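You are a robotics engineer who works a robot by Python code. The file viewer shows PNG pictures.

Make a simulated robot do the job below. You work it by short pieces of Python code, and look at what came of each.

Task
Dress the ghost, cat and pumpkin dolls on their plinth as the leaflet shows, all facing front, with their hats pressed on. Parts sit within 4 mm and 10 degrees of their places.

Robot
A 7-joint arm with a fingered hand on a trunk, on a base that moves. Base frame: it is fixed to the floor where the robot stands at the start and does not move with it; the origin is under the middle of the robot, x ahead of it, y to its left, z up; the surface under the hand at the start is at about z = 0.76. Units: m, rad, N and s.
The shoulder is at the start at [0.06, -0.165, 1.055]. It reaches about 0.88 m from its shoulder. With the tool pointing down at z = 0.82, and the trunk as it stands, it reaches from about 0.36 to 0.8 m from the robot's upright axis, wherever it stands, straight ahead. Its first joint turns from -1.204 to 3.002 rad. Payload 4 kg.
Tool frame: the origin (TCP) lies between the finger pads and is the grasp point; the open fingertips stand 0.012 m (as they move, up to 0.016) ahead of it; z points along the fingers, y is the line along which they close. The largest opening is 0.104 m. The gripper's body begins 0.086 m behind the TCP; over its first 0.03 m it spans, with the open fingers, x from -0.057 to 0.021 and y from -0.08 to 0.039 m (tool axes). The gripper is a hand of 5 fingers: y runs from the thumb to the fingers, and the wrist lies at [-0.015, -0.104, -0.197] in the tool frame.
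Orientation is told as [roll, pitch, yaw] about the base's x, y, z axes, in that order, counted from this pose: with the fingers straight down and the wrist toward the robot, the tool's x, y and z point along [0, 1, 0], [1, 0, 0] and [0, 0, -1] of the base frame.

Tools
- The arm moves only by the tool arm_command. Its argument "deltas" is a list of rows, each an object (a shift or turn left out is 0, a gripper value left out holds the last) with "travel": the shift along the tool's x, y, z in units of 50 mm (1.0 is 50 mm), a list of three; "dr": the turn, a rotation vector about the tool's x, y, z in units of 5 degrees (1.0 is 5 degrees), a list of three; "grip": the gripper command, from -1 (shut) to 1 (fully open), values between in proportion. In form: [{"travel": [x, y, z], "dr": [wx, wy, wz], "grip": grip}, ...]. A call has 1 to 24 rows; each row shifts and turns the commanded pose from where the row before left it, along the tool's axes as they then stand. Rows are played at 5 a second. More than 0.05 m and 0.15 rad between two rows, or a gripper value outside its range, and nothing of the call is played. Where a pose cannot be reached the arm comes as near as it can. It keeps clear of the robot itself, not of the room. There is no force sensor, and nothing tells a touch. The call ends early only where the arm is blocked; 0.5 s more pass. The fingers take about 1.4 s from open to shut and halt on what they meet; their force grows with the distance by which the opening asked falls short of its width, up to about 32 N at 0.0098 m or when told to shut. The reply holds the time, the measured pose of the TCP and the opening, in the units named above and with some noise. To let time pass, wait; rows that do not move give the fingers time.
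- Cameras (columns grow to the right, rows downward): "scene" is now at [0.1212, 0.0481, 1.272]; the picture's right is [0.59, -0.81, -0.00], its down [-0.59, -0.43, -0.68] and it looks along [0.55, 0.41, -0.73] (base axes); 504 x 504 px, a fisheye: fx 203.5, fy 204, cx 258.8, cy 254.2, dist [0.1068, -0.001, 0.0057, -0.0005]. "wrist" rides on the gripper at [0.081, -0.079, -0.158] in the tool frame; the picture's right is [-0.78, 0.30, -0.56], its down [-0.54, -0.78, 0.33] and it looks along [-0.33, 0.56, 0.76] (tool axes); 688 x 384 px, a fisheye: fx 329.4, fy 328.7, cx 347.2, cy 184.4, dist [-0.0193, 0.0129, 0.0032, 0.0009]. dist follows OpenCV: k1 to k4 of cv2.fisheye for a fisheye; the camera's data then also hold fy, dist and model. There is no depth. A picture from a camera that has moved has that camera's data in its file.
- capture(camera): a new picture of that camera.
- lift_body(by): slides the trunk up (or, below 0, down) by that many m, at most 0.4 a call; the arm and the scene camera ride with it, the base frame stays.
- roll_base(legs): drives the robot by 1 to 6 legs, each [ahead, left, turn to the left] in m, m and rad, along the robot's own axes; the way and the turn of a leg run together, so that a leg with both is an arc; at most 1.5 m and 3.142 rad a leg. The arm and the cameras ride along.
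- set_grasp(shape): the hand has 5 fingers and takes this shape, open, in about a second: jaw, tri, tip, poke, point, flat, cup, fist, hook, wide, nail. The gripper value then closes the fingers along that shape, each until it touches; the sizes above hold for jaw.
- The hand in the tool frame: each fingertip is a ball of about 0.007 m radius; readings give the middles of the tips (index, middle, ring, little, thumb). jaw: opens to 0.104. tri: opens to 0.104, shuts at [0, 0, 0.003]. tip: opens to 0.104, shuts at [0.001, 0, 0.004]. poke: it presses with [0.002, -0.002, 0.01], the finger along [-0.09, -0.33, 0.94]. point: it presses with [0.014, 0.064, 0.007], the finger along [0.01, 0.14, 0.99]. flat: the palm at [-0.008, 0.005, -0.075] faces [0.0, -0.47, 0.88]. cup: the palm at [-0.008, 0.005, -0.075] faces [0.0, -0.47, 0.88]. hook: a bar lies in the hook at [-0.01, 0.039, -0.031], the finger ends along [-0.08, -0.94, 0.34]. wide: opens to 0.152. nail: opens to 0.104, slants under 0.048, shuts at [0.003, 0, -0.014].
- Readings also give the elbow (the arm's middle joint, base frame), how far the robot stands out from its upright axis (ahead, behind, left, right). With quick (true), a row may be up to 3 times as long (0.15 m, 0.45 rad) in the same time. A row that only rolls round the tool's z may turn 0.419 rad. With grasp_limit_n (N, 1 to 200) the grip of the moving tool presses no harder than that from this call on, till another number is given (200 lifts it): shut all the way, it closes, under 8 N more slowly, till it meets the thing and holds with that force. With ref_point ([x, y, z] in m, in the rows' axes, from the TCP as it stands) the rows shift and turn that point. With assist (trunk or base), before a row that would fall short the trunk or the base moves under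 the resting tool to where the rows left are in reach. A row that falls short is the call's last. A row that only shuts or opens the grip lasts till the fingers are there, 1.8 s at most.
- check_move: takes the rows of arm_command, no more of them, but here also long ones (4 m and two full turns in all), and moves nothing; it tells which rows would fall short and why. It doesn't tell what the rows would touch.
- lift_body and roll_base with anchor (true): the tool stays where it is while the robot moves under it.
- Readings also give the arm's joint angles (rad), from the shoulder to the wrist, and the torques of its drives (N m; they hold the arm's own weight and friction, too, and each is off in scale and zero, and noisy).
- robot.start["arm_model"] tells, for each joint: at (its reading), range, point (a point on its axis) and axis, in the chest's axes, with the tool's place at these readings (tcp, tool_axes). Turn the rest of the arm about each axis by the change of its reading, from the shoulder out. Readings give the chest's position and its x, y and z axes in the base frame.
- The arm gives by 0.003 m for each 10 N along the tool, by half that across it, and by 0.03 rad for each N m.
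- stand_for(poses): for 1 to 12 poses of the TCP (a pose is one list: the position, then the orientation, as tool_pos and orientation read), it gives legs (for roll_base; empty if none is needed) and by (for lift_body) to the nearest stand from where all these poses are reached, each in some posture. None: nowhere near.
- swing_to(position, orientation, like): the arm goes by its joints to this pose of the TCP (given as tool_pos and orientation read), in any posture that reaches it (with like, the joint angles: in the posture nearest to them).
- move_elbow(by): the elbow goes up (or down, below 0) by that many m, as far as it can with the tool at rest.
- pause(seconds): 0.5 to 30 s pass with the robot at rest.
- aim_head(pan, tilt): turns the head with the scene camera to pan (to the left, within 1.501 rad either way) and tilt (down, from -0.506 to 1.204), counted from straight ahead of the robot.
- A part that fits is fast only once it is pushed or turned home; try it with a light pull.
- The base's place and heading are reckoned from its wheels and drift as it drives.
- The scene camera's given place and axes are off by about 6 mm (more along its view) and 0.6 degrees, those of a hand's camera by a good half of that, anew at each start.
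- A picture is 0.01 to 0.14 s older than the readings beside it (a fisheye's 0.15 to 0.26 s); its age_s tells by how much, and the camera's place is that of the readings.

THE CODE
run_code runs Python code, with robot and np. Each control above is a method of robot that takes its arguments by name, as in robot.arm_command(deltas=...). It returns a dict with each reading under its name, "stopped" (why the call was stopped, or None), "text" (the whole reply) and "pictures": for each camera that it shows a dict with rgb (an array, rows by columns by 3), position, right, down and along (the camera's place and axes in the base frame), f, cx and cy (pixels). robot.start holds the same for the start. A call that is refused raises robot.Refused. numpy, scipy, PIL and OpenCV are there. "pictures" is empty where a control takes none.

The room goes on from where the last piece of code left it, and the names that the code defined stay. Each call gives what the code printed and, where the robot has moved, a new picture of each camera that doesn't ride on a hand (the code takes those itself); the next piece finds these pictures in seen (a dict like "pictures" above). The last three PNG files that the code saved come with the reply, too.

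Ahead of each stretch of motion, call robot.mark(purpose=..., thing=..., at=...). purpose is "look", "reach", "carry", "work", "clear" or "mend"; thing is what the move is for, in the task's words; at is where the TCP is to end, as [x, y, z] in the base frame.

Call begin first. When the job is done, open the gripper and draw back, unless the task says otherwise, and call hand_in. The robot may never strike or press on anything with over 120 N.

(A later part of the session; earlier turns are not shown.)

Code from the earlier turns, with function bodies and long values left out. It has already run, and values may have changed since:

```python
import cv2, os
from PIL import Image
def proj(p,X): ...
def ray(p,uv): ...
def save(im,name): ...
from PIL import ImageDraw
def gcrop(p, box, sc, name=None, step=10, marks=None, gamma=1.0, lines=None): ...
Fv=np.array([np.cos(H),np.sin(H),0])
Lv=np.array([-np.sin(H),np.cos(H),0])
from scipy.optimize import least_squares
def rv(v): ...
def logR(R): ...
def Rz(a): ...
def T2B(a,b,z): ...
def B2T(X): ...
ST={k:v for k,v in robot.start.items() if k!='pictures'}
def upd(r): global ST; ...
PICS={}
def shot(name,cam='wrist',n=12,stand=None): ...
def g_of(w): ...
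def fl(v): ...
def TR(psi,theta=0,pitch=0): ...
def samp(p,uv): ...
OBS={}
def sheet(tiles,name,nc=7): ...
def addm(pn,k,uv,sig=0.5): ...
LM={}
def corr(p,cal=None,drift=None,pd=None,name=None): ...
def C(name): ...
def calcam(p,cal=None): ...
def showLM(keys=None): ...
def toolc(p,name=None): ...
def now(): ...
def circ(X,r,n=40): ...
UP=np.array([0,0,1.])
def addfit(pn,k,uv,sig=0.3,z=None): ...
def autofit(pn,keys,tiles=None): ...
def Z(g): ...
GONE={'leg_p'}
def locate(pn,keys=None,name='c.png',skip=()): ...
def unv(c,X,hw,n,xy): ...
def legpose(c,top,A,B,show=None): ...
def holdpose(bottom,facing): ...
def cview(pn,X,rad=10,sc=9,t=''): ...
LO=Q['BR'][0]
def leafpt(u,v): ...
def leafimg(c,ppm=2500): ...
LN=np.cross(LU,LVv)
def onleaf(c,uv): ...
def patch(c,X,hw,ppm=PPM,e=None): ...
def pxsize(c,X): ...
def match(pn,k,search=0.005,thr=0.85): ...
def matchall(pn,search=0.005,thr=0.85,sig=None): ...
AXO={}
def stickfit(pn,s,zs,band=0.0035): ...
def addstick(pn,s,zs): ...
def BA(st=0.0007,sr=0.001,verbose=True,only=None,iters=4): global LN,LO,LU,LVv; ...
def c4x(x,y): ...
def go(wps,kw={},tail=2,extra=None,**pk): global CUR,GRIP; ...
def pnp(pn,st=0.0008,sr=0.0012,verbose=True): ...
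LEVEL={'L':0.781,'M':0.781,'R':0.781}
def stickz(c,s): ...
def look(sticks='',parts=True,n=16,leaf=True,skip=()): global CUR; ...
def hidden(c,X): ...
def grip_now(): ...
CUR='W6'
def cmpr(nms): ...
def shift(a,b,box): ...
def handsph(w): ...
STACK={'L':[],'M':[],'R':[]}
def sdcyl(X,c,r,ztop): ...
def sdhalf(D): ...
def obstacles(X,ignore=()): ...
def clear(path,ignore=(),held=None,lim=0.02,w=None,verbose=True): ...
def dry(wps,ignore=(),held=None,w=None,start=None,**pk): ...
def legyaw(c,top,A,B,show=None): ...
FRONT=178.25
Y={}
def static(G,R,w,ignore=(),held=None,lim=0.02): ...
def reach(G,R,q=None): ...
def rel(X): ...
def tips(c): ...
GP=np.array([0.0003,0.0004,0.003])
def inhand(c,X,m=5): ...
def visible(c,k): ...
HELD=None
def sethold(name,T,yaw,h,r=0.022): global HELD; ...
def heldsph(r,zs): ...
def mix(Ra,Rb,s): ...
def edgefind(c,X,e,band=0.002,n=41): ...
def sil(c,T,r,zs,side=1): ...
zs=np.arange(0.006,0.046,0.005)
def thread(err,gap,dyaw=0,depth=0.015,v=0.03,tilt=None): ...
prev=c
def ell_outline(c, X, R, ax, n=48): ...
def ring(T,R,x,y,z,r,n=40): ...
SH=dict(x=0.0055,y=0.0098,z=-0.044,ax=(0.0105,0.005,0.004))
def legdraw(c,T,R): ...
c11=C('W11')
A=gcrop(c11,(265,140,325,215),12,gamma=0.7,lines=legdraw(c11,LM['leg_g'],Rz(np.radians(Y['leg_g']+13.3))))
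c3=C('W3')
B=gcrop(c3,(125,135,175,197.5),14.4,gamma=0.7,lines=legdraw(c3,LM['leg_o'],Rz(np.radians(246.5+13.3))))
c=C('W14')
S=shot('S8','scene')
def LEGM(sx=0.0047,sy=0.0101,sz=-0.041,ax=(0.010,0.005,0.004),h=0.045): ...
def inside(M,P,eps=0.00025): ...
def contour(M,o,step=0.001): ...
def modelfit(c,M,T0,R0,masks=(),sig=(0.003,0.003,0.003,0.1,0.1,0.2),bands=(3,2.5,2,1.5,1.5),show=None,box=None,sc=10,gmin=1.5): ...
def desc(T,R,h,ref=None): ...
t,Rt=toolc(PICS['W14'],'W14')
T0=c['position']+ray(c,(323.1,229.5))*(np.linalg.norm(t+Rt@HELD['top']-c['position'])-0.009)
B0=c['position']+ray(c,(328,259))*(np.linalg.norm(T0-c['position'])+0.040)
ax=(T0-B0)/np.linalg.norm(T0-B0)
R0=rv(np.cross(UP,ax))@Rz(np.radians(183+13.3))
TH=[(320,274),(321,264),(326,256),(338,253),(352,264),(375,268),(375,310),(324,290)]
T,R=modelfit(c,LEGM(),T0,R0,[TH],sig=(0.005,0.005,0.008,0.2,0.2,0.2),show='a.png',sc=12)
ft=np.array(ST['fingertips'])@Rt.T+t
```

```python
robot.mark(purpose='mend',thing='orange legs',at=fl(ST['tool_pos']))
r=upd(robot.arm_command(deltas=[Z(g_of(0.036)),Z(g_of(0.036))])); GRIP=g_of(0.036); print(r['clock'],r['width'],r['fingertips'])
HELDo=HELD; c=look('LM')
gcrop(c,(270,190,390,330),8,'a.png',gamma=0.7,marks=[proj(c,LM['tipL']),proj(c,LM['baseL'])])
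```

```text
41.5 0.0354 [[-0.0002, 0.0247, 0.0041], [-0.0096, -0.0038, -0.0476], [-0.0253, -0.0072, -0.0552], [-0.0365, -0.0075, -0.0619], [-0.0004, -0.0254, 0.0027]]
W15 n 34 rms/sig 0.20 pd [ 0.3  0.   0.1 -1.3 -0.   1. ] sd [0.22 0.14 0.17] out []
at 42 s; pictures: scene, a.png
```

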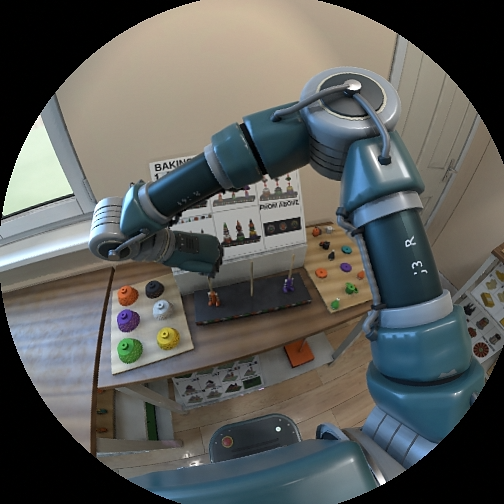

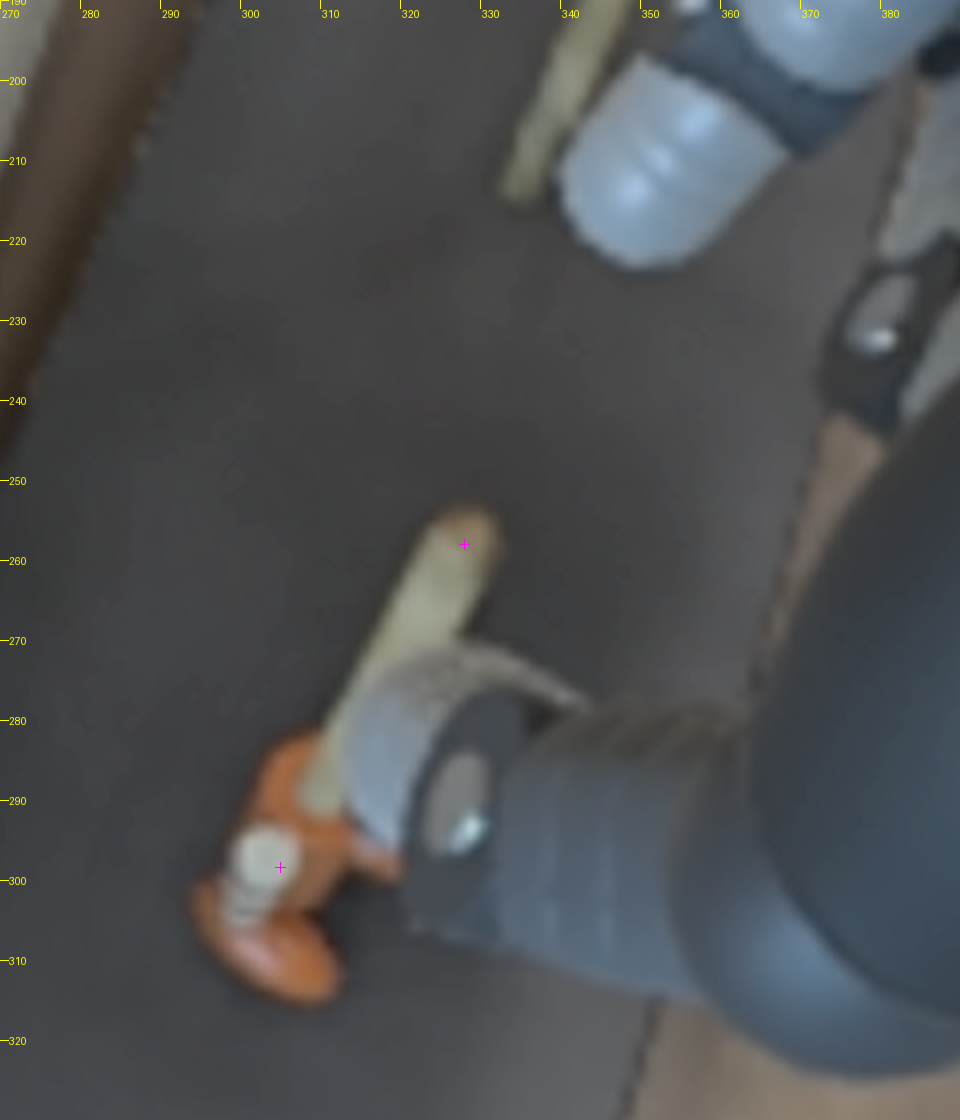

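```python
HELD=None; STACK['L']=[(0.016,0.827)]; LEVEL['L']=0.827; LEVEL['R']=0.827
TH=[(312,286),(314,275),(326,269),(345,277),(375,278),(375,320),(321,308),(320,298)]
STK=[(306,291),(322,254),(334,256),(314,293)]
LMOD=LEGM(sx=0.005,ax=(0.0105,0.0052,0.004),h=0.044)
for y0 in (160,170):
    T,R=modelfit(c,LMOD,LM['baseL']+0.045*UP,Rz(np.radians(y0+13.3)),[TH,STK],sig=(0.0005,0.0005,0.001,0.005,0.005,0.3),show='a.png',sc=16,bands=(2,2,1.5,1.5)); desc(T,R,0.045,LM['baseL'])
```

```text
top [0.5741 0.3997 0.8274] tilt(a,b) [0.2 0.2] facing 158.0 rms 0.39 | top-ref [ 0.1 -0.6 45. ] bottom-ref [-0.  -0.8 -0. ]
top [0.5741 0.3997 0.8274] tilt(a,b) [0.2 0.2] facing 158.0 rms 0.39 | top-ref [ 0.1 -0.6 45. ] bottom-ref [-0.  -0.8 -0. ]
at 42 s; pictures: a.png
```

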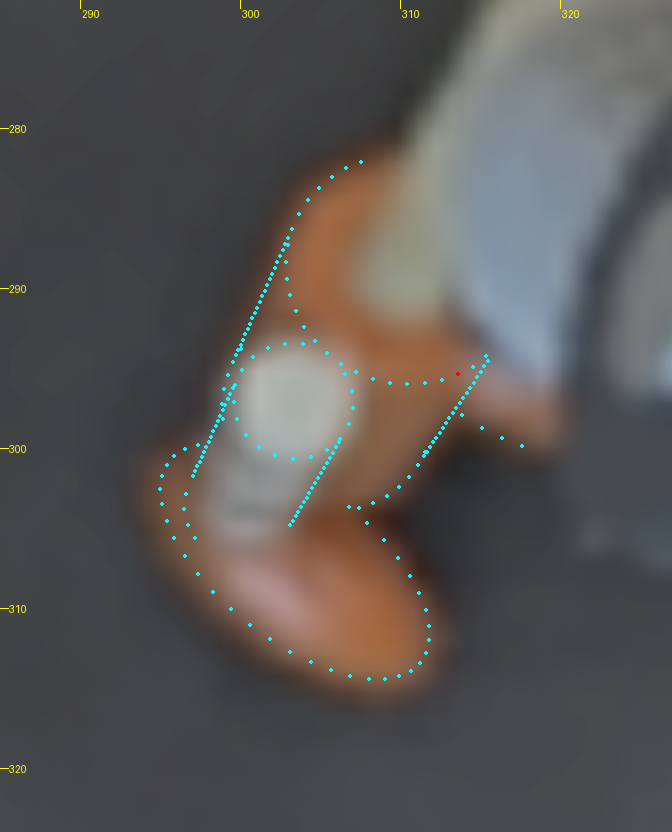

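```python
G,R=grip_now(); Rg=TR(-50,22); Gg=LM['baseL']+(0.045-0.006)*UP
wp=[(Gg+0.05*UP,Rg,g_of(0.034)),(Gg+0.005*UP,Rg,g_of(0.032))]
dry(wp,ignore=['dollL'],vend=0.15)
robot.mark(purpose='mend',thing='orange legs',at=fl(Gg))
go(wp,vend=0.15,v=0.15,tail=3)
c=look('MR'); print(rel(LM['baseL']+0.045*UP))
print(legyaw(c,LM['baseL']+0.045*UP,proj(c,LM['baseL']+0.043*UP+0.0101*Rz(np.radians(158-90+13.3))[:,0]),proj(c,LM['baseL']+0.043*UP-0.0101*Rz(np.radians(158-90+13.3))[:,0])))
gcrop(c,(280,170,400,310),7,'a.png',gamma=0.7,lines=tips(c)+legdraw(c,LM['baseL']+0.045*UP,Rz(np.radians(158+13.3)))[:2])
```

```text
clearance mm,row,sphere: {'stickL': (10, 11.0, 27)}
12 rows; every row is in reach
rows 14 G at [0.5731 0.3995 0.825 ] err mm [-0.8 -0.8 -1.4] w 0.0324 q [ 2.    0.22 -2.14  2.14 -2.02  1.46 -0.18] elbow [0.46 0.16 1.19]
W16 n 9 rms/sig 2.89 pd [ 0.1 -0.1  0.  -0.5 -0.6  1.2] sd [0.24 0.18 0.18] out [('cup_k', [3.0, -5.0]), ('axM', [-11.0, 0.0])]
[ 1.1 -0.4  2.3]
mid-top [ 0.2  -0.12 -2.  ] span 19.04 facing 157.6
157.57735535119502
at 44 s; pictures: scene, a.png
```

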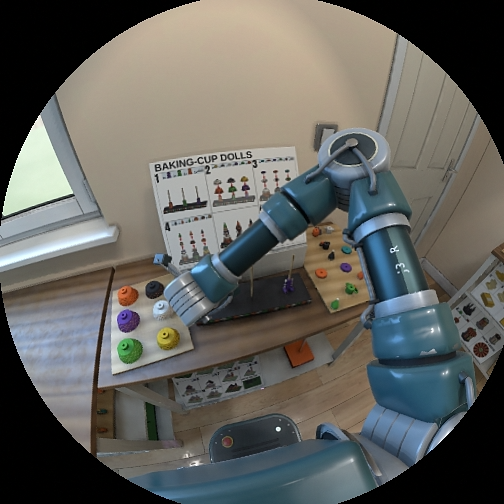

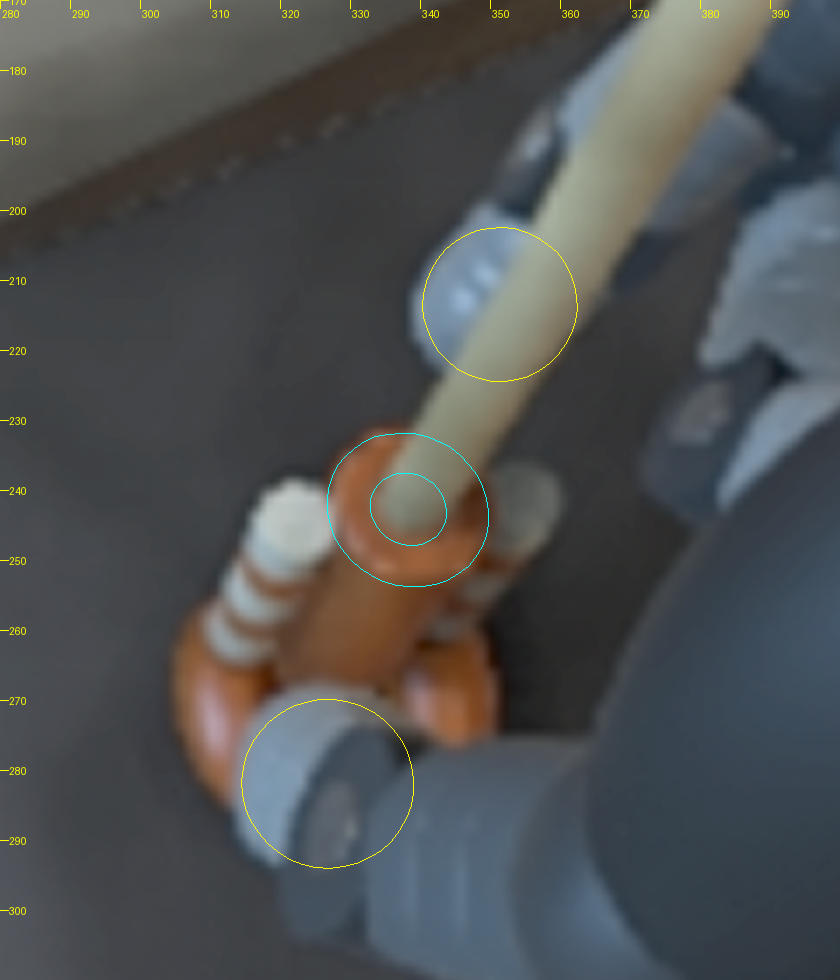

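```python
G,R=grip_now(); Gg=LM['baseL']+(0.045-0.006)*UP
go([(Gg,R,g_of(0.024))],v=0.05,extra=[-1],tail=0,kw={'grasp_limit_n':4})
t,R=now(); G=t+R@GP
go([(G+0.0005*UP,Rz(np.radians(20))@R,-1)],w=0.4,tail=2)
c=look('R',skip=['cup_k','cup_w','cup_o']); print(rel(LM['baseL']+0.045*UP))
def stockuv(c,top,yaw): return [proj(c,top-0.002*UP+s*0.0101*Rz(np.radians(yaw-90+13.3))[:,0]) for s in (1,-1)]
top=LM['baseL']+0.045*UP
legyaw(c,top,*stockuv(c,top,178),show='a.png')
```

```text
rows 2 G at [0.5743 0.4005 0.8226] err mm [0.3 0.2 1.2] w 0.0081 q [ 1.99  0.21 -2.14  2.13 -2.02  1.46 -0.17] elbow [0.46 0.16 1.18]
rows 9 G at [0.5728 0.4011 0.8224] err mm [-1.4  0.6 -0.7] w 0.0064 q [ 2.03  0.35 -2.21  2.22 -2.24  1.24 -0.43] elbow [0.45 0.12 1.19]
W17 n 13 rms/sig 0.26 pd [ 0.8 -0.4  0.2  0.4 -0.2 -0. ] sd [0.27 0.18 0.27] out []
[-0.1  0.5  4.7]
mid-top [-0.49 -0.19 -2.  ] span 20.67 facing 184.1
at 48 s; pictures: scene, a.png
```

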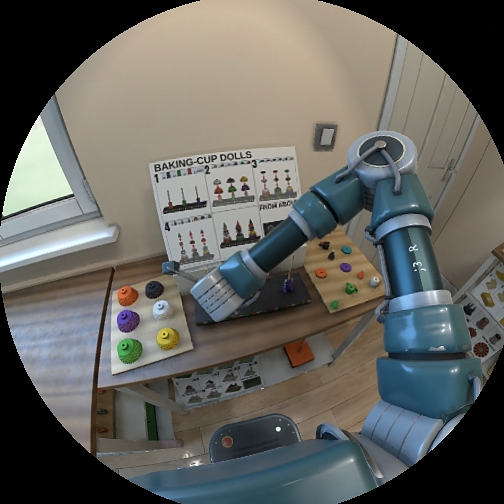

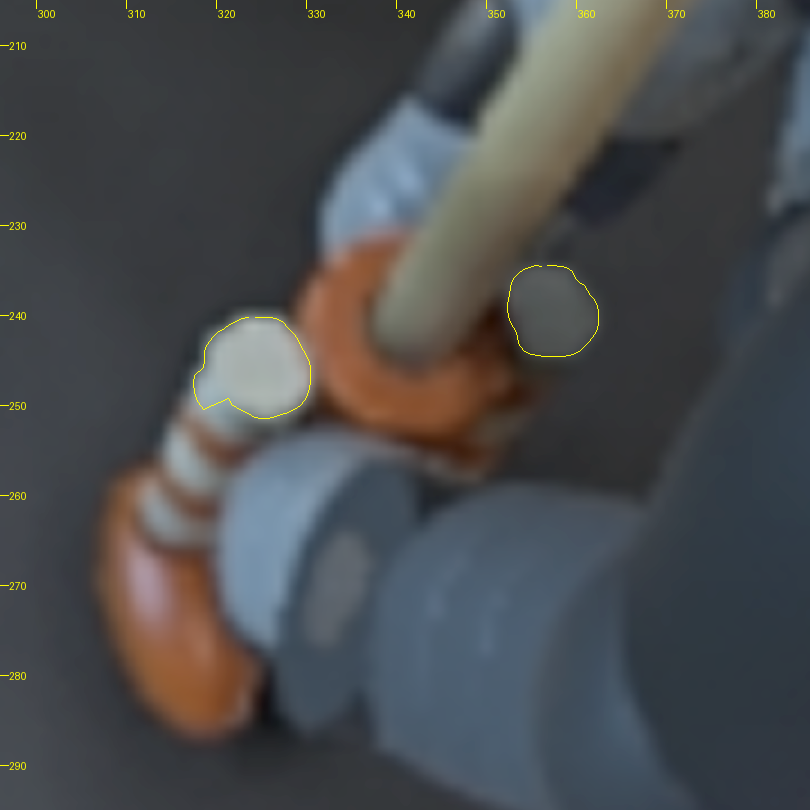

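```python
G,R=grip_now()
go([(G-0.0005*UP,Rz(np.radians(-6.5))@R,-1)],w=0.4,tail=1,extra=[-1,g_of(0.032)])
c=look('R',skip=['cup_k','cup_w','cup_o']); print(rel(top))
legyaw(c,top,*stockuv(c,top,178),show='a.png')
```

```text
rows 7 G at [0.5739 0.4016 0.8213] err mm [ 0.3  1.  -0.9] w 0.0302 q [ 2.01  0.3  -2.18  2.2  -2.18  1.32 -0.34] elbow [0.45 0.13 1.19]
W18 n 13 rms/sig 0.64 pd [ 0.  -0.6  0.6 -0.6 -0.4  0.6] sd [0.28 0.17 0.28] out []
[-0.4  0.5  5.5]
mid-top [-0.1   0.16 -2.  ] span 20.19 facing 179.0
at 51 s; pictures: scene, a.png
```

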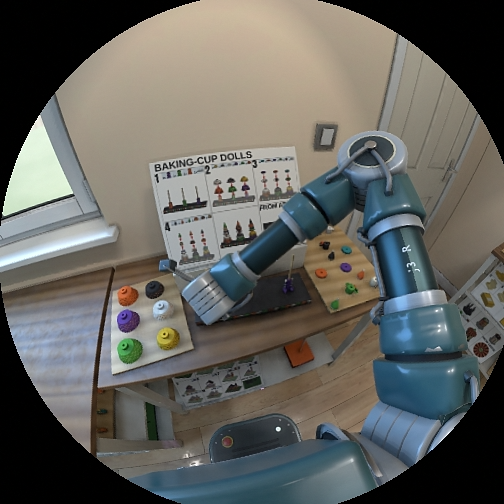

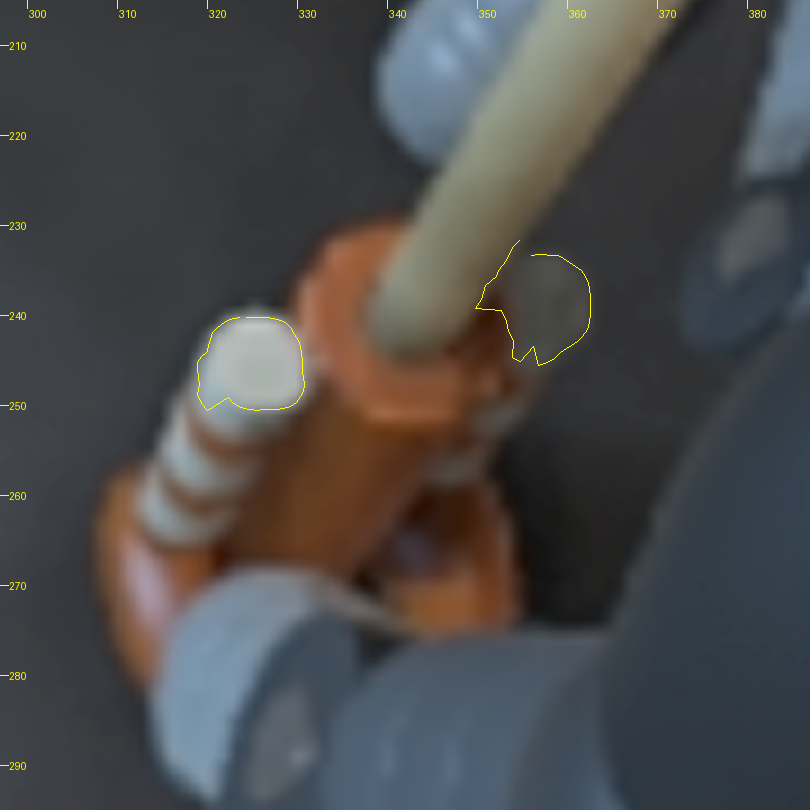

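```python
STACK['R']=[(0.016,0.827)]
G,R=grip_now(); Rg=TR(Y['leg_g']-180,22); Gg=LM['leg_g']-0.007*UP
wp=[(G-0.04*R[:,2]-0.012*R[:,0],R,g_of(0.034)),(T2B(0.515,0.33,0.935),mix(R,Rg,0.3),None),(T2B(0.53,0.15,0.95),Rg,None),(T2B(0.66,0.02,0.90),Rg,g_of(0.03)),(Gg+0.05*UP-0.005*Lv,Rg,None),(Gg+0.03*UP,Rg,None),(Gg+0.010*UP,Rg,None)]
dry(wp,blend=0.025,vend=0.2,v=0.22)
```

```text
clearance mm,row,sphere: {'leg_g': (-1, 19.0, 0), 'dollL0': (-1, 0.0, 0), 'stickL': (10, 0.0, 27), 'head_k': (12, 19.0, 0), 'stickR': (19, 7.7, 0)}
19 rows; every row is in reach
at 51 s; pictures: scene
```

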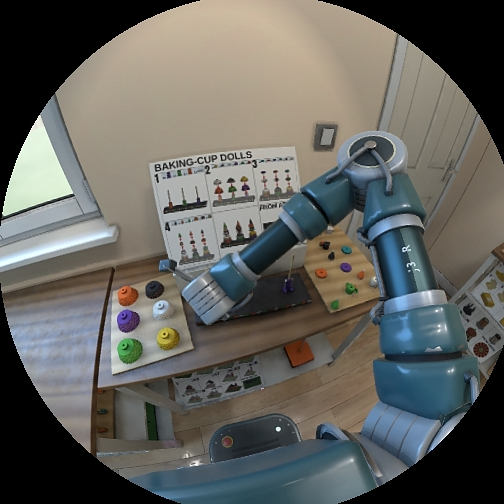

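```python
robot.mark(purpose='reach',thing='green legs',at=fl(Gg))
go(wp,blend=0.025,vend=0.2,v=0.22,tail=3)
c=look(); addfit(CUR,'leg_g',proj(c,LM['leg_g'])); pnp(CUR); c=C(CUR); print(rel(LM['leg_g']))
gcrop(c,(220,100,440,330),5,'a.png',gamma=0.7,step=20,lines=tips(c)+[(proj(c,circ(LM['leg_g'],0.0033)),(0,255,255))])
```

```text
rows 22 G at [0.7653 0.0433 0.8188] err mm [ 0.4 -1.   2. ] w 0.0282 q [ 1.85  1.03 -2.15  1.45 -1.8   0.59 -1.94] elbow [ 0.33 -0.06  1.1 ]
W19 n 1 rms/sig 0.03 pd [-0.1  0.5  0.1  0.1  0.   0. ] sd [0.14 0.13 0.79] out []
W19 n 2 rms/sig 0.60 pd [ 0.   0.6 -0.3 -0.1  0.8 -0.3] sd [0.1  0.12 0.54] out []
[ 0.2 -0.5 -4.6]
at 55 s; pictures: scene, a.png
```

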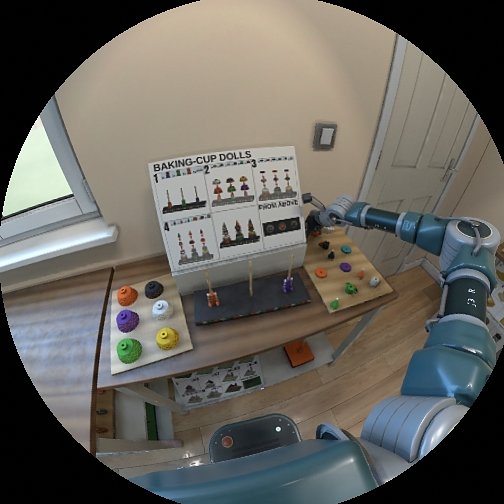

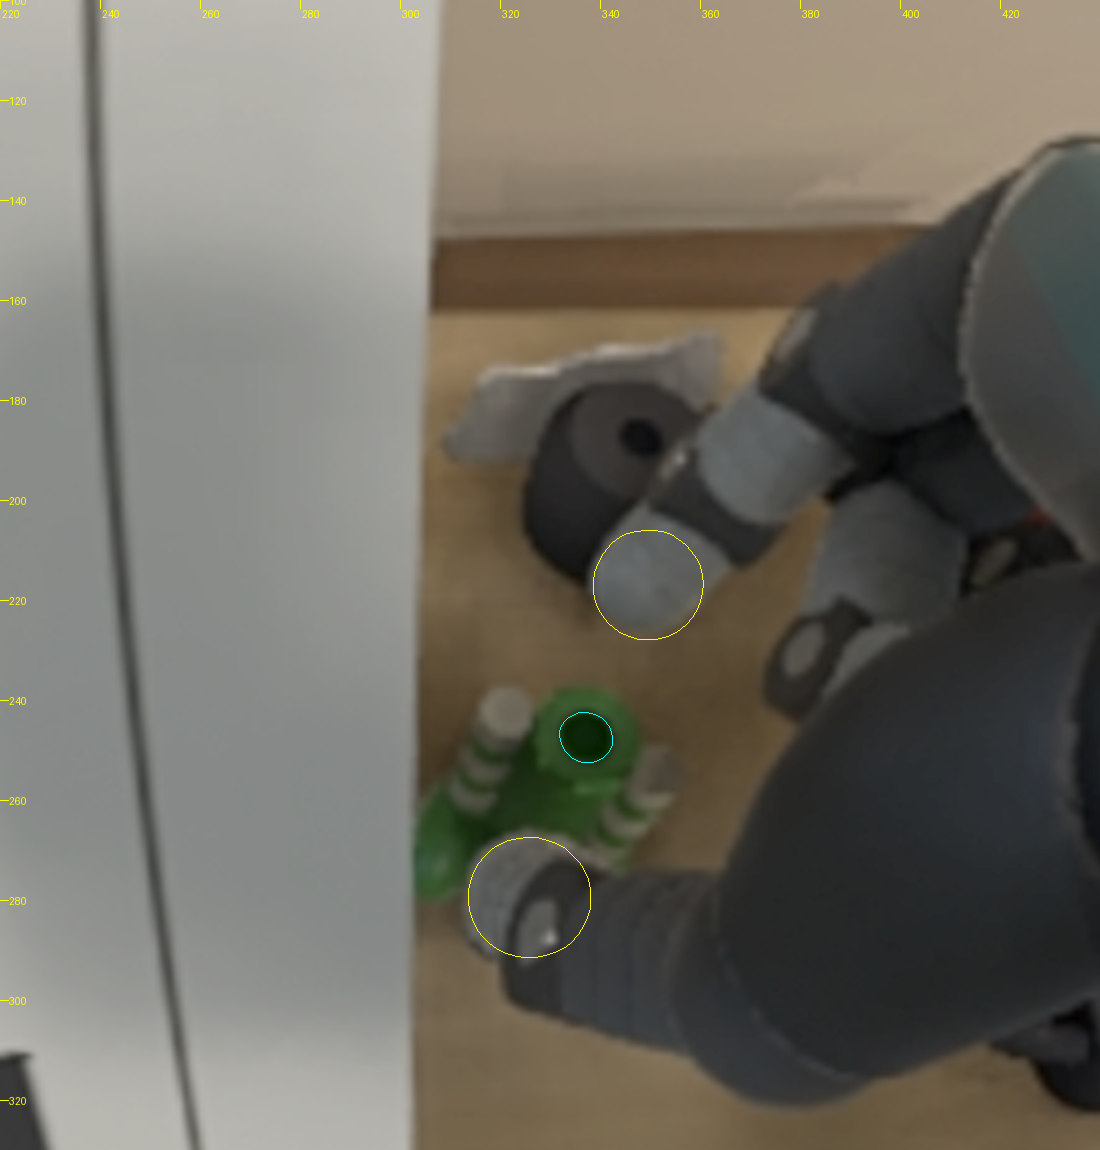

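```python
G,R=grip_now(); Gg=LM['leg_g']-0.0065*UP; wp=[(Gg,R,g_of(0.025))]; dry(wp,ignore=['leg_g'])
print('camera over leaflet plane',(c['position']-LO)@LN)
go(wp,v=0.05,extra=[-1],tail=1,kw={'grasp_limit_n':4})
GONE.add('leg_g'); c=look(); addfit(CUR,'head_k',proj(c,LM['head_k'])); pnp(CUR); c=C(CUR); print(rel(LM['leg_g']),ST['fingertips'][0],ST['fingertips'][4])
THUMB=[(319,270),(321,258),(331,252.5),(341,254),(350,260),(375,262),(375,310),(326,290)]
T,Rp=modelfit(c,LMOD,LM['leg_g'],Rz(np.radians(Y['leg_g']+13.3+3)),[THUMB,[(280,200),(304,200),(303,320),(280,320)]],sig=(0.002,0.002,0.0005,0.03,0.03,0.2),show='a.png',sc=12); desc(T,Rp,0.045,LM['leg_g'])
```

```text
clearance mm,row,sphere: {'head_k': (8, 2.0, 0)}
2 rows; every row is in reach
camera over leaflet plane 0.04007592022206932
rows 4 G at [0.7642 0.0431 0.8083] err mm [-0.7 -1.3  1. ] w 0.0076 q [ 1.83  1.03 -2.15  1.44 -1.82  0.57 -1.93] elbow [ 0.33 -0.06  1.09]
W20 n 1 rms/sig 0.03 pd [ 0.4  0.5  0.1  0.1 -0.   0. ] sd [0.15 0.14 0.78] out []
W20 n 2 rms/sig 0.17 pd [ 0.5  0.5 -0.3  0.3  0.3  0.1] sd [0.08 0.11 0.48] out []
[ 0.8 -0.2  5.9] [0.0013, 0.0103, 0.0035] [-0.0002, -0.0155, 0.0027]
top [0.7636 0.0454 0.8134] tilt(a,b) [-0.6 -1.1] facing 155.4 rms 0.48 | top-ref [-1.3  1.  -0.4] bottom-ref [ -0.8   1.9 -45.3]
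at 58 s; pictures: scene, a.png
```

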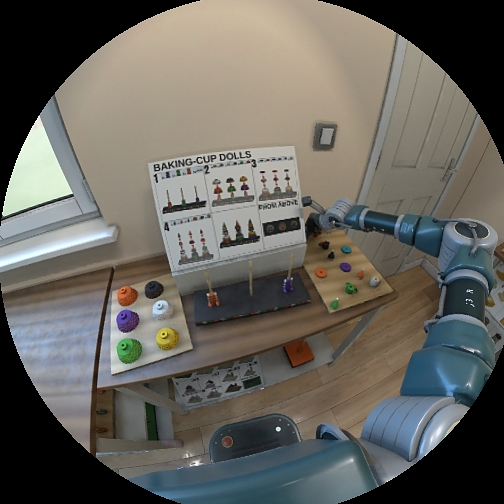

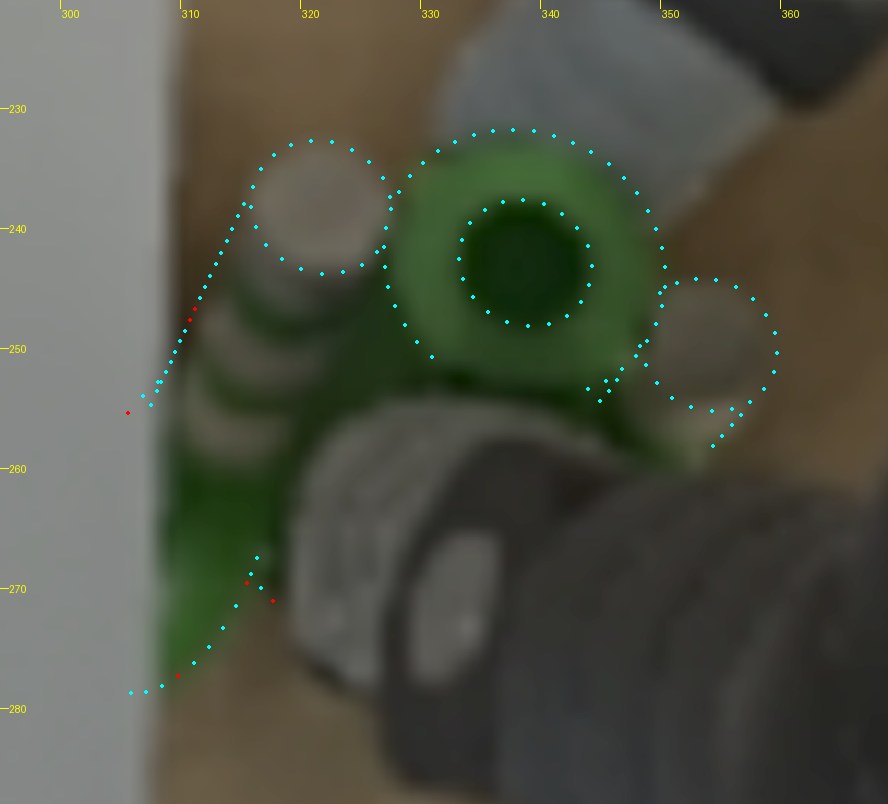

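```python
sethold('leg_g',T,155.4,0.045)
G0,R=grip_now(); Gp,Rp=holdpose(LM['tipM']+0.008*UP,FRONT)
wp=[(G0+0.05*UP-0.004*Lv,R,-1),(T2B(0.65,0.025,0.92),R,-1),(T2B(0.57,0.12,0.99),mix(R,Rp,0.5),-1),(Gp+0.016*UP-0.04*Lv,Rp,-1),(Gp+0.013*UP,Rp,-1),(Gp,Rp,-1)]
o=dry(wp,held=heldsph(0.013,[0.012,0.031]),w=0.014,vend=0.2,blend=0.025)
assert all(v[0]>8 for k,v in o.items() if k not in('table','stickM','head_k'))
robot.mark(purpose='carry',thing='green legs',at=fl(holdpose(LM['baseM'],FRONT)[0]))
go(wp,vend=0.2,blend=0.025,tail=3)
c=look('LMR'); t,R=toolc(PICS[CUR],CUR)
T,Rq=modelfit(c,LMOD,t+R@HELD['top'],R@HELD['R'],[THUMB],sig=(0.002,0.002,0.0005,0.04,0.04,0.2),show='a.png',sc=12); desc(T,Rq,0.045,LM['tipM'])
gcrop(c,(0,0,688,384),2,'b.png',step=50,marks=[proj(c,LM[k]) for k in LM if k[:2] in('ti','ba','pl')])
```

```text
held top in tool [ 0.0034 -0.0014 -0.0017]
clearance mm,row,sphere: {'table': (3, 0.0, 68), 'stickM': (6, 16.0, 68), 'head_k': (14, 0.0, 0)}
16 rows; every row is in reach
rows 19 G at [0.5711 0.2902 0.9706] err mm [-1.4  1.3 -1.1] w 0.0072 q [ 2.2   1.06 -1.95  2.25 -1.78  1.01 -1.65] elbow [ 0.3  -0.07  1.16]
W21 n 43 rms/sig 0.39 pd [ 0.2 -0.4 -0.3  1.3  0.3 -1.5] sd [0.21 0.26 0.19] out []
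top [0.5699 0.2912 0.9754] tilt(a,b) [ 0.5 -1.3] facing 178.3 rms 0.47 | top-ref [-0.9  1.1 51.2] bottom-ref [-1.3  2.1  6.2]
at 62 s; pictures: scene, a.png, b.png
```

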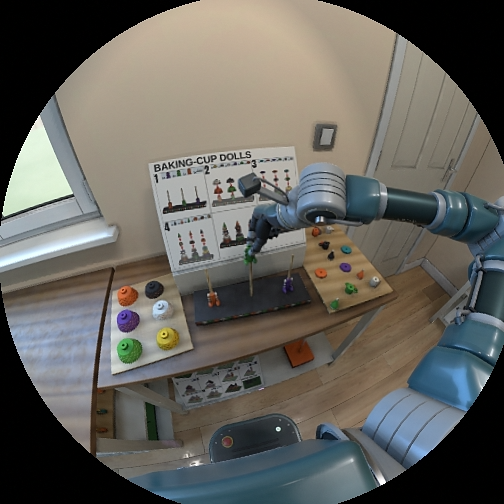

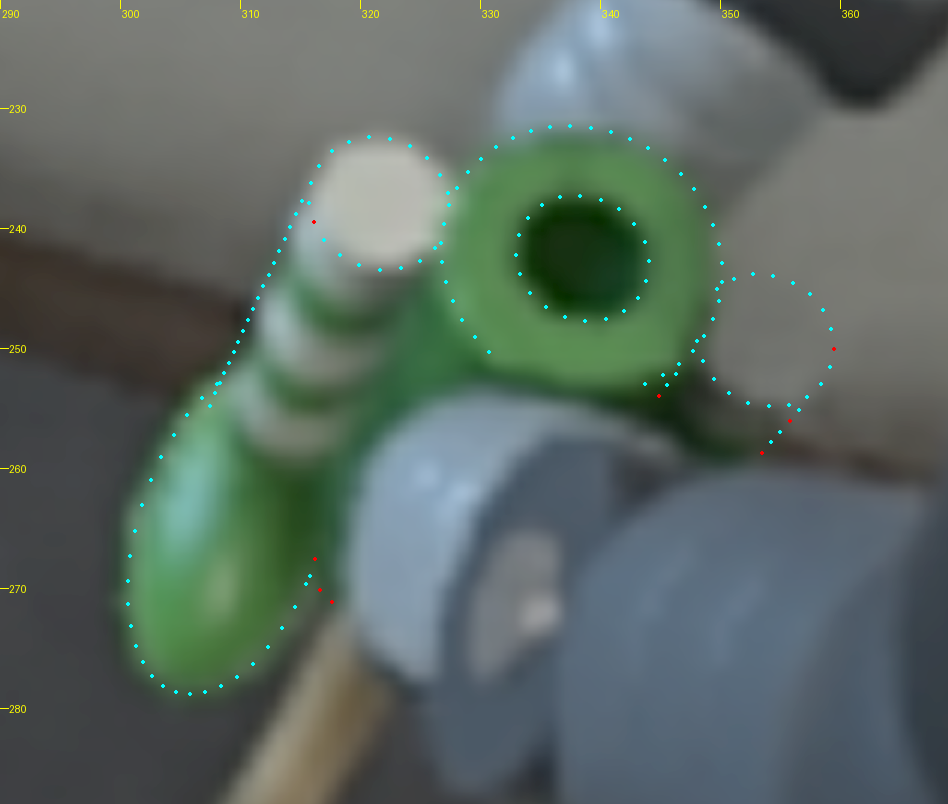

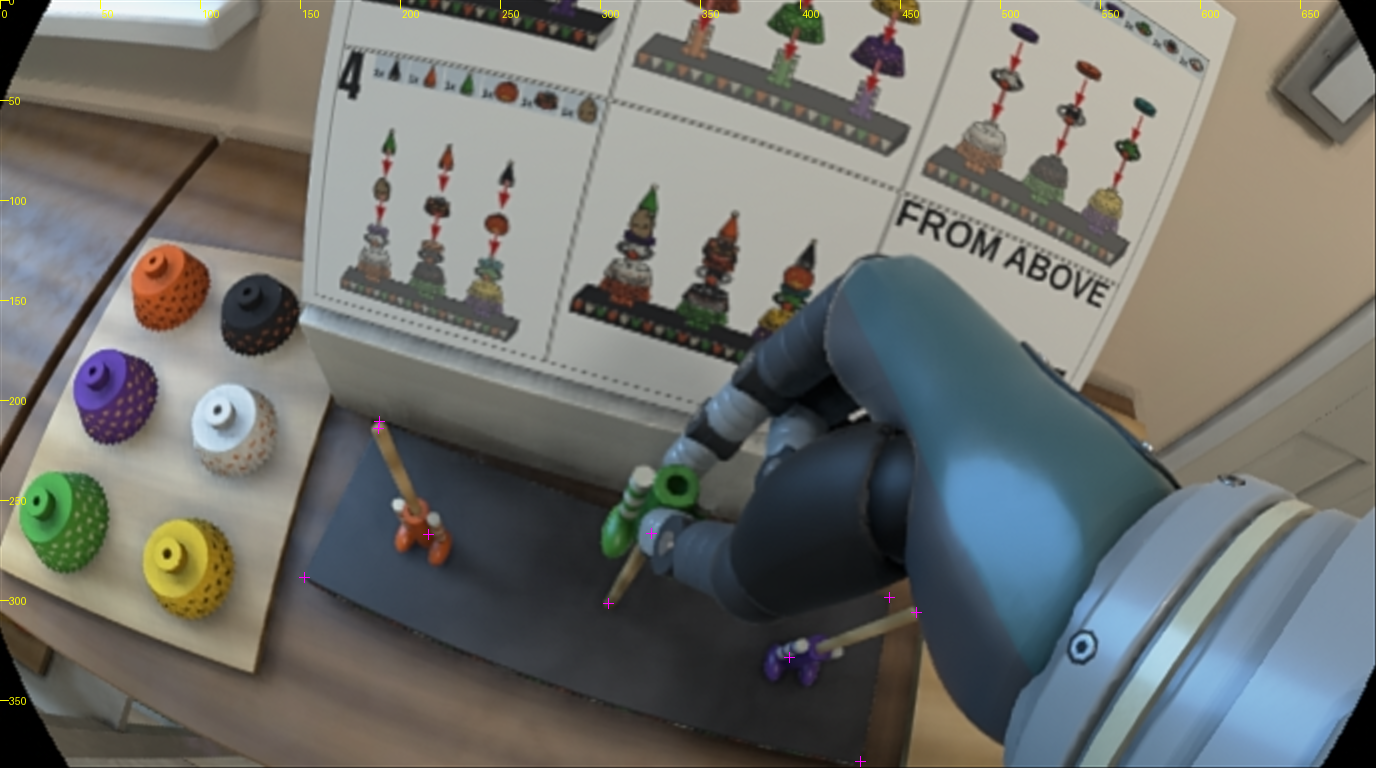

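```python
pn=CUR
tl=[addfit(pn,k,np.array(v)/2,0.35) for k,v in {'cup_o':(156,258),'cup_k':(249,290),'cup_p':(93,372),'cup_w':(217,410),'cup_g':(37,501),'cup_y':(167,554)}.items()]
for k in list(OBS):
    if k[1][:3]=='cup' and k[0] in('W15','W16','W17','W18'): del OBS[k]
AXO.pop(('W16','M'),None)
for k in list(OBS):
    if k[0] in('W16','W17','W18','W19','W20'): del OBS[k]
addm(pn,'plFL',(151.8,288.7),0.6)
BA(only=[pn]); showLM([k for k in LM if k[:3] in('cup','tip')]); sheet(tl,'b.png',6)
c=C(pn); t,R=toolc(PICS[pn],pn)
T,Rq=modelfit(c,LMOD,t+R@HELD['top'],R@HELD['R'],[THUMB],sig=(0.002,0.002,0.0005,0.04,0.04,0.2)); desc(T,Rq,0.045,LM['tipM'])
```

```text
cost 185.0 dof 1240 wrist [-0.2  0.1 -2.6  2.5  5.4 -2.2] +- [0.3 0.4 0.9 0.6 0.8 1.1]
scene [-3.  -0.1 -2.  -3.7  8.5 -8.1] drift {0: array([-0.5,  0. , -3. ])}
W21 48 rms/sig 0.19 [ 0.1 -0.3 -0.4  0.9  0.  -1.2] []
cup_g [0.4762 0.6507 0.8069] [0.8 1.5 1.7]
cup_k [0.6724 0.5903 0.8   ] [0.9 1.3 1.5]
cup_o [0.6637 0.6823 0.8069] [0.9 1.8 1.7]
cup_p [0.5702 0.6662 0.8069] [0.8 1.6 1.7]
cup_w [0.5879 0.5573 0.7999] [0.6 1.2 1.5]
cup_y [0.4942 0.5415 0.8   ] [0.7 1.  1.5]
tipL [0.5737 0.4001 0.9243] [0.4 0.5 1. ]
tipM [0.5705 0.2901 0.9244] [0.4 0.4 1. ]
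tipR [0.5672 0.18   0.9244] [0.4 0.4 1. ]
top [0.5698 0.2912 0.9753] tilt(a,b) [ 0.5 -1.3] facing 178.3 rms 0.46 | top-ref [-0.7  1.2 50.9] bottom-ref [-1.1  2.2  5.9]
at 62 s; pictures: b.png
```

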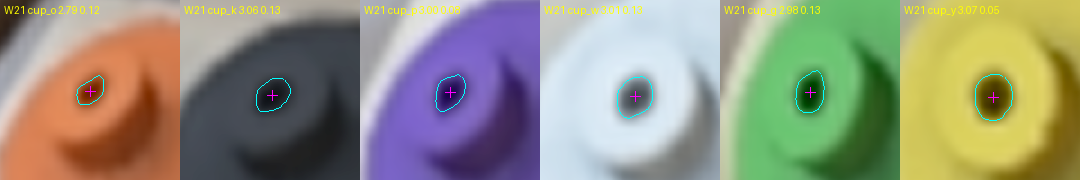

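```python
def T2Bv(v): return v[0]*Fv+v[1]*Lv+v[2]*UP
t,R=toolc(PICS[CUR],CUR); HELD['top']=R.T@(T-t); HELD['R']=R.T@Rq
def thread(err,gap,dyaw=0,depth=0.015,v=0.03,tilt=None):
    G,R=grip_now(); R2=Rz(np.radians(dyaw))@R; t=G-R@GP; top=t+R@HELD['top']; ax=R@HELD['R']@UP; bot=top-HELD['h']*ax
    if tilt: R2=rv(tilt*np.cross(ax,UP))@R2
    G2=bot+R2@R.T@(G-bot)-err[0]*Fv-err[1]*Lv; z1=max(0,gap-0.005)
    st=toolc(PICS[CUR],CUR); path=[(G2-z1*UP,R2,-1),(G2-(z1+0.001)*UP,R2,-1)]
    return go([(G2-z1*UP,R2,-1),(G2-(gap+depth)*UP,R2,-1)],v=v,blend=0.001,w=0.25,acc=0.08,vend=0.2)
thread((-0.0011,0.0020),0.0059,tilt=0.75)
prev=c; c=look('LR'); t,R=toolc(PICS[CUR],CUR)
T,Rq=modelfit(c,LMOD,t+R@HELD['top'],R@HELD['R'],[THUMB],sig=(0.002,0.002,0.0005,0.04,0.04,0.2)); desc(T,Rq,0.045,LM['tipM'])
A=gcrop(prev,(295,215,370,310),9,gamma=0.75); B=gcrop(c,(295,215,370,310),9,gamma=0.75); save(np.hstack([A,B]),'a.png')
```

```text
rows 7 G at [0.5731 0.2892 0.9483] err mm [ 1.1  0.6 -1.1] w 0.0072 q [ 2.17  1.05 -1.99  2.27 -1.87  0.98 -1.61] elbow [ 0.3  -0.07  1.15]
W22 n 39 rms/sig 0.21 pd [-0.2 -1.   0.8 -1.   0.2  1. ] sd [0.18 0.23 0.19] out []
top [0.5712 0.2895 0.9542] tilt(a,b) [ 0.4 -1.1] facing 177.9 rms 0.43 | top-ref [ 0.7 -0.6 29.8] bottom-ref [  0.5   0.3 -15.2]
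at 63 s; pictures: scene, a.png
```

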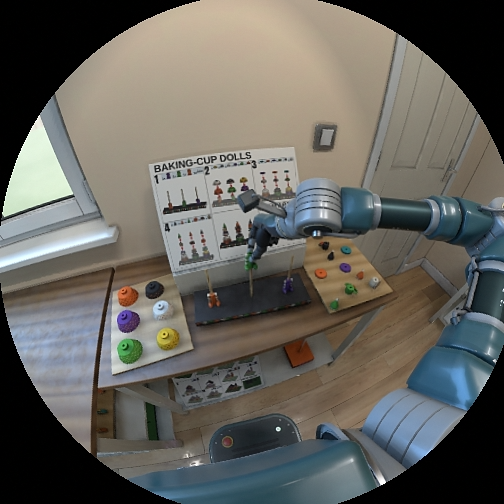

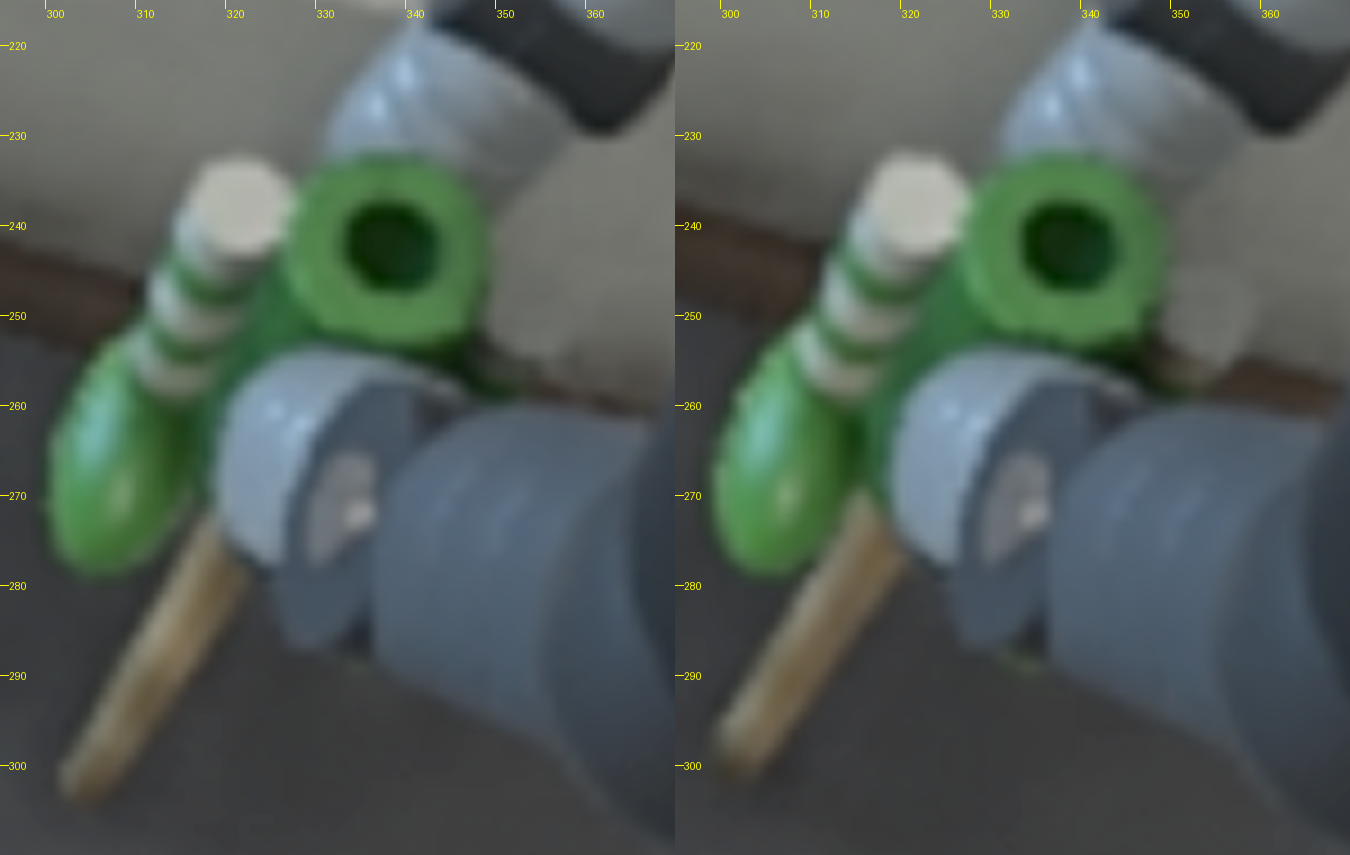

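```python
G,R=grip_now(); dz=LM['baseM'][2]+0.045-T[2]; print(dz,LM['baseM'][2])
wp=[(G+dz*UP-0.0007*Fv+0.0005*Lv,R,-1)]; dry(wp,w=0.014,v=0.09,acc=0.25,vend=0.08)
go(wp,v=0.09,acc=0.25,vend=0.08)
c=look('LR'); top=LM['baseM']+0.045*UP; t,R=toolc(PICS[CUR],CUR); print(B2T(t+R@HELD['top']-top)*1e3)
legyaw(c,top,*stockuv(c,top,178),show='a.png')
```

```text
-0.12677503441679505 0.7824070144489682
clearance mm,row,sphere: {'stickM': (2, 2.3, 10), 'stickR': (16, 7.0, 54)}
11 rows; every row is in reach
rows 13 G at [0.5711 0.2894 0.8234] err mm [-0.8  0.8  1. ] w 0.0061 q [ 1.87  1.04 -2.1   2.29 -2.36  0.87 -1.37] elbow [ 0.33 -0.06  1.1 ]
W23 n 21 rms/sig 0.35 pd [ 0.5 -0.3 -0.8 -1.8 -0.4  1.6] sd [0.12 0.18 0.2 ] out []
[-0.4084  0.1259  0.2646]
mid-top [ 0.14  0.6  -2.  ] span 20.47 facing 175.3
at 66 s; pictures: scene, a.png
```

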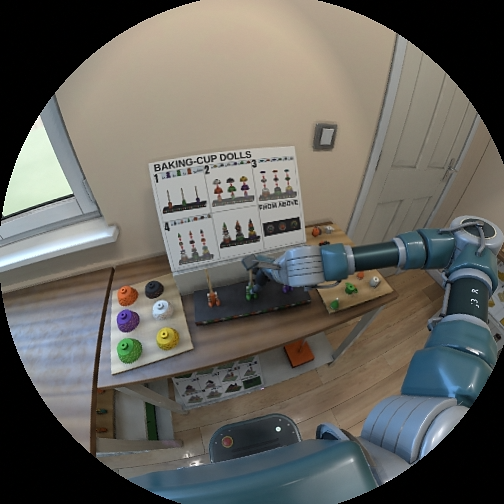

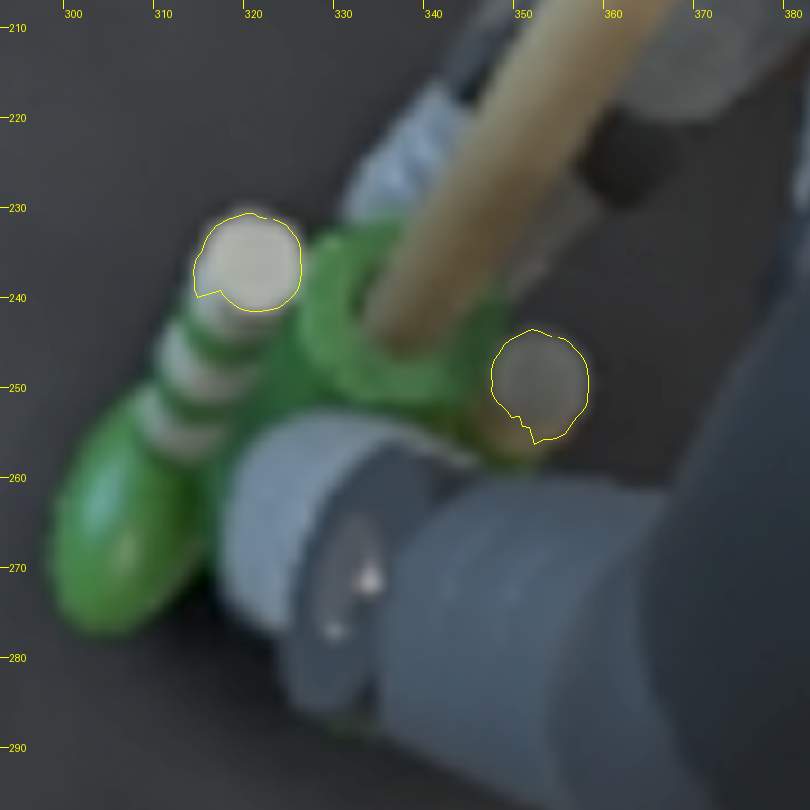

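```python
G,R=grip_now()
go([(G-0.0006*UP,Rz(np.radians(2))@R,-1)],w=0.4,tail=1,extra=[g_of(0.032)])
HELD=None; STACK['M']=[(0.016,0.827)]; LEVEL['M']=0.827
c=look('LR'); legyaw(c,top,*stockuv(c,top,178),show='a.png')
gcrop(c,(0,0,688,384),2,'b.png',step=50,marks=[proj(c,LM[k]) for k in LM if k[:2] in('ti','cu','pl')])
c21=C('W21'); gcrop(c21,(0,110,170,320),6,'c.png',gamma=0.8)
```

```text
rows 4 G at [0.5724 0.2874 0.8227] err mm [ 0.9 -1.4  0.6] w 0.0346 q [ 1.87  1.05 -2.11  2.28 -2.34  0.83 -1.42] elbow [ 0.33 -0.07  1.1 ]
W24 n 22 rms/sig 0.37 pd [-0.2  0.4 -0.4 -0.6  0.3  1.7] sd [0.11 0.18 0.2 ] out []
mid-top [ 0.66  0.04 -2.  ] span 20.45 facing 177.2
at 68 s; pictures: scene, a.png, b.png, c.png
```

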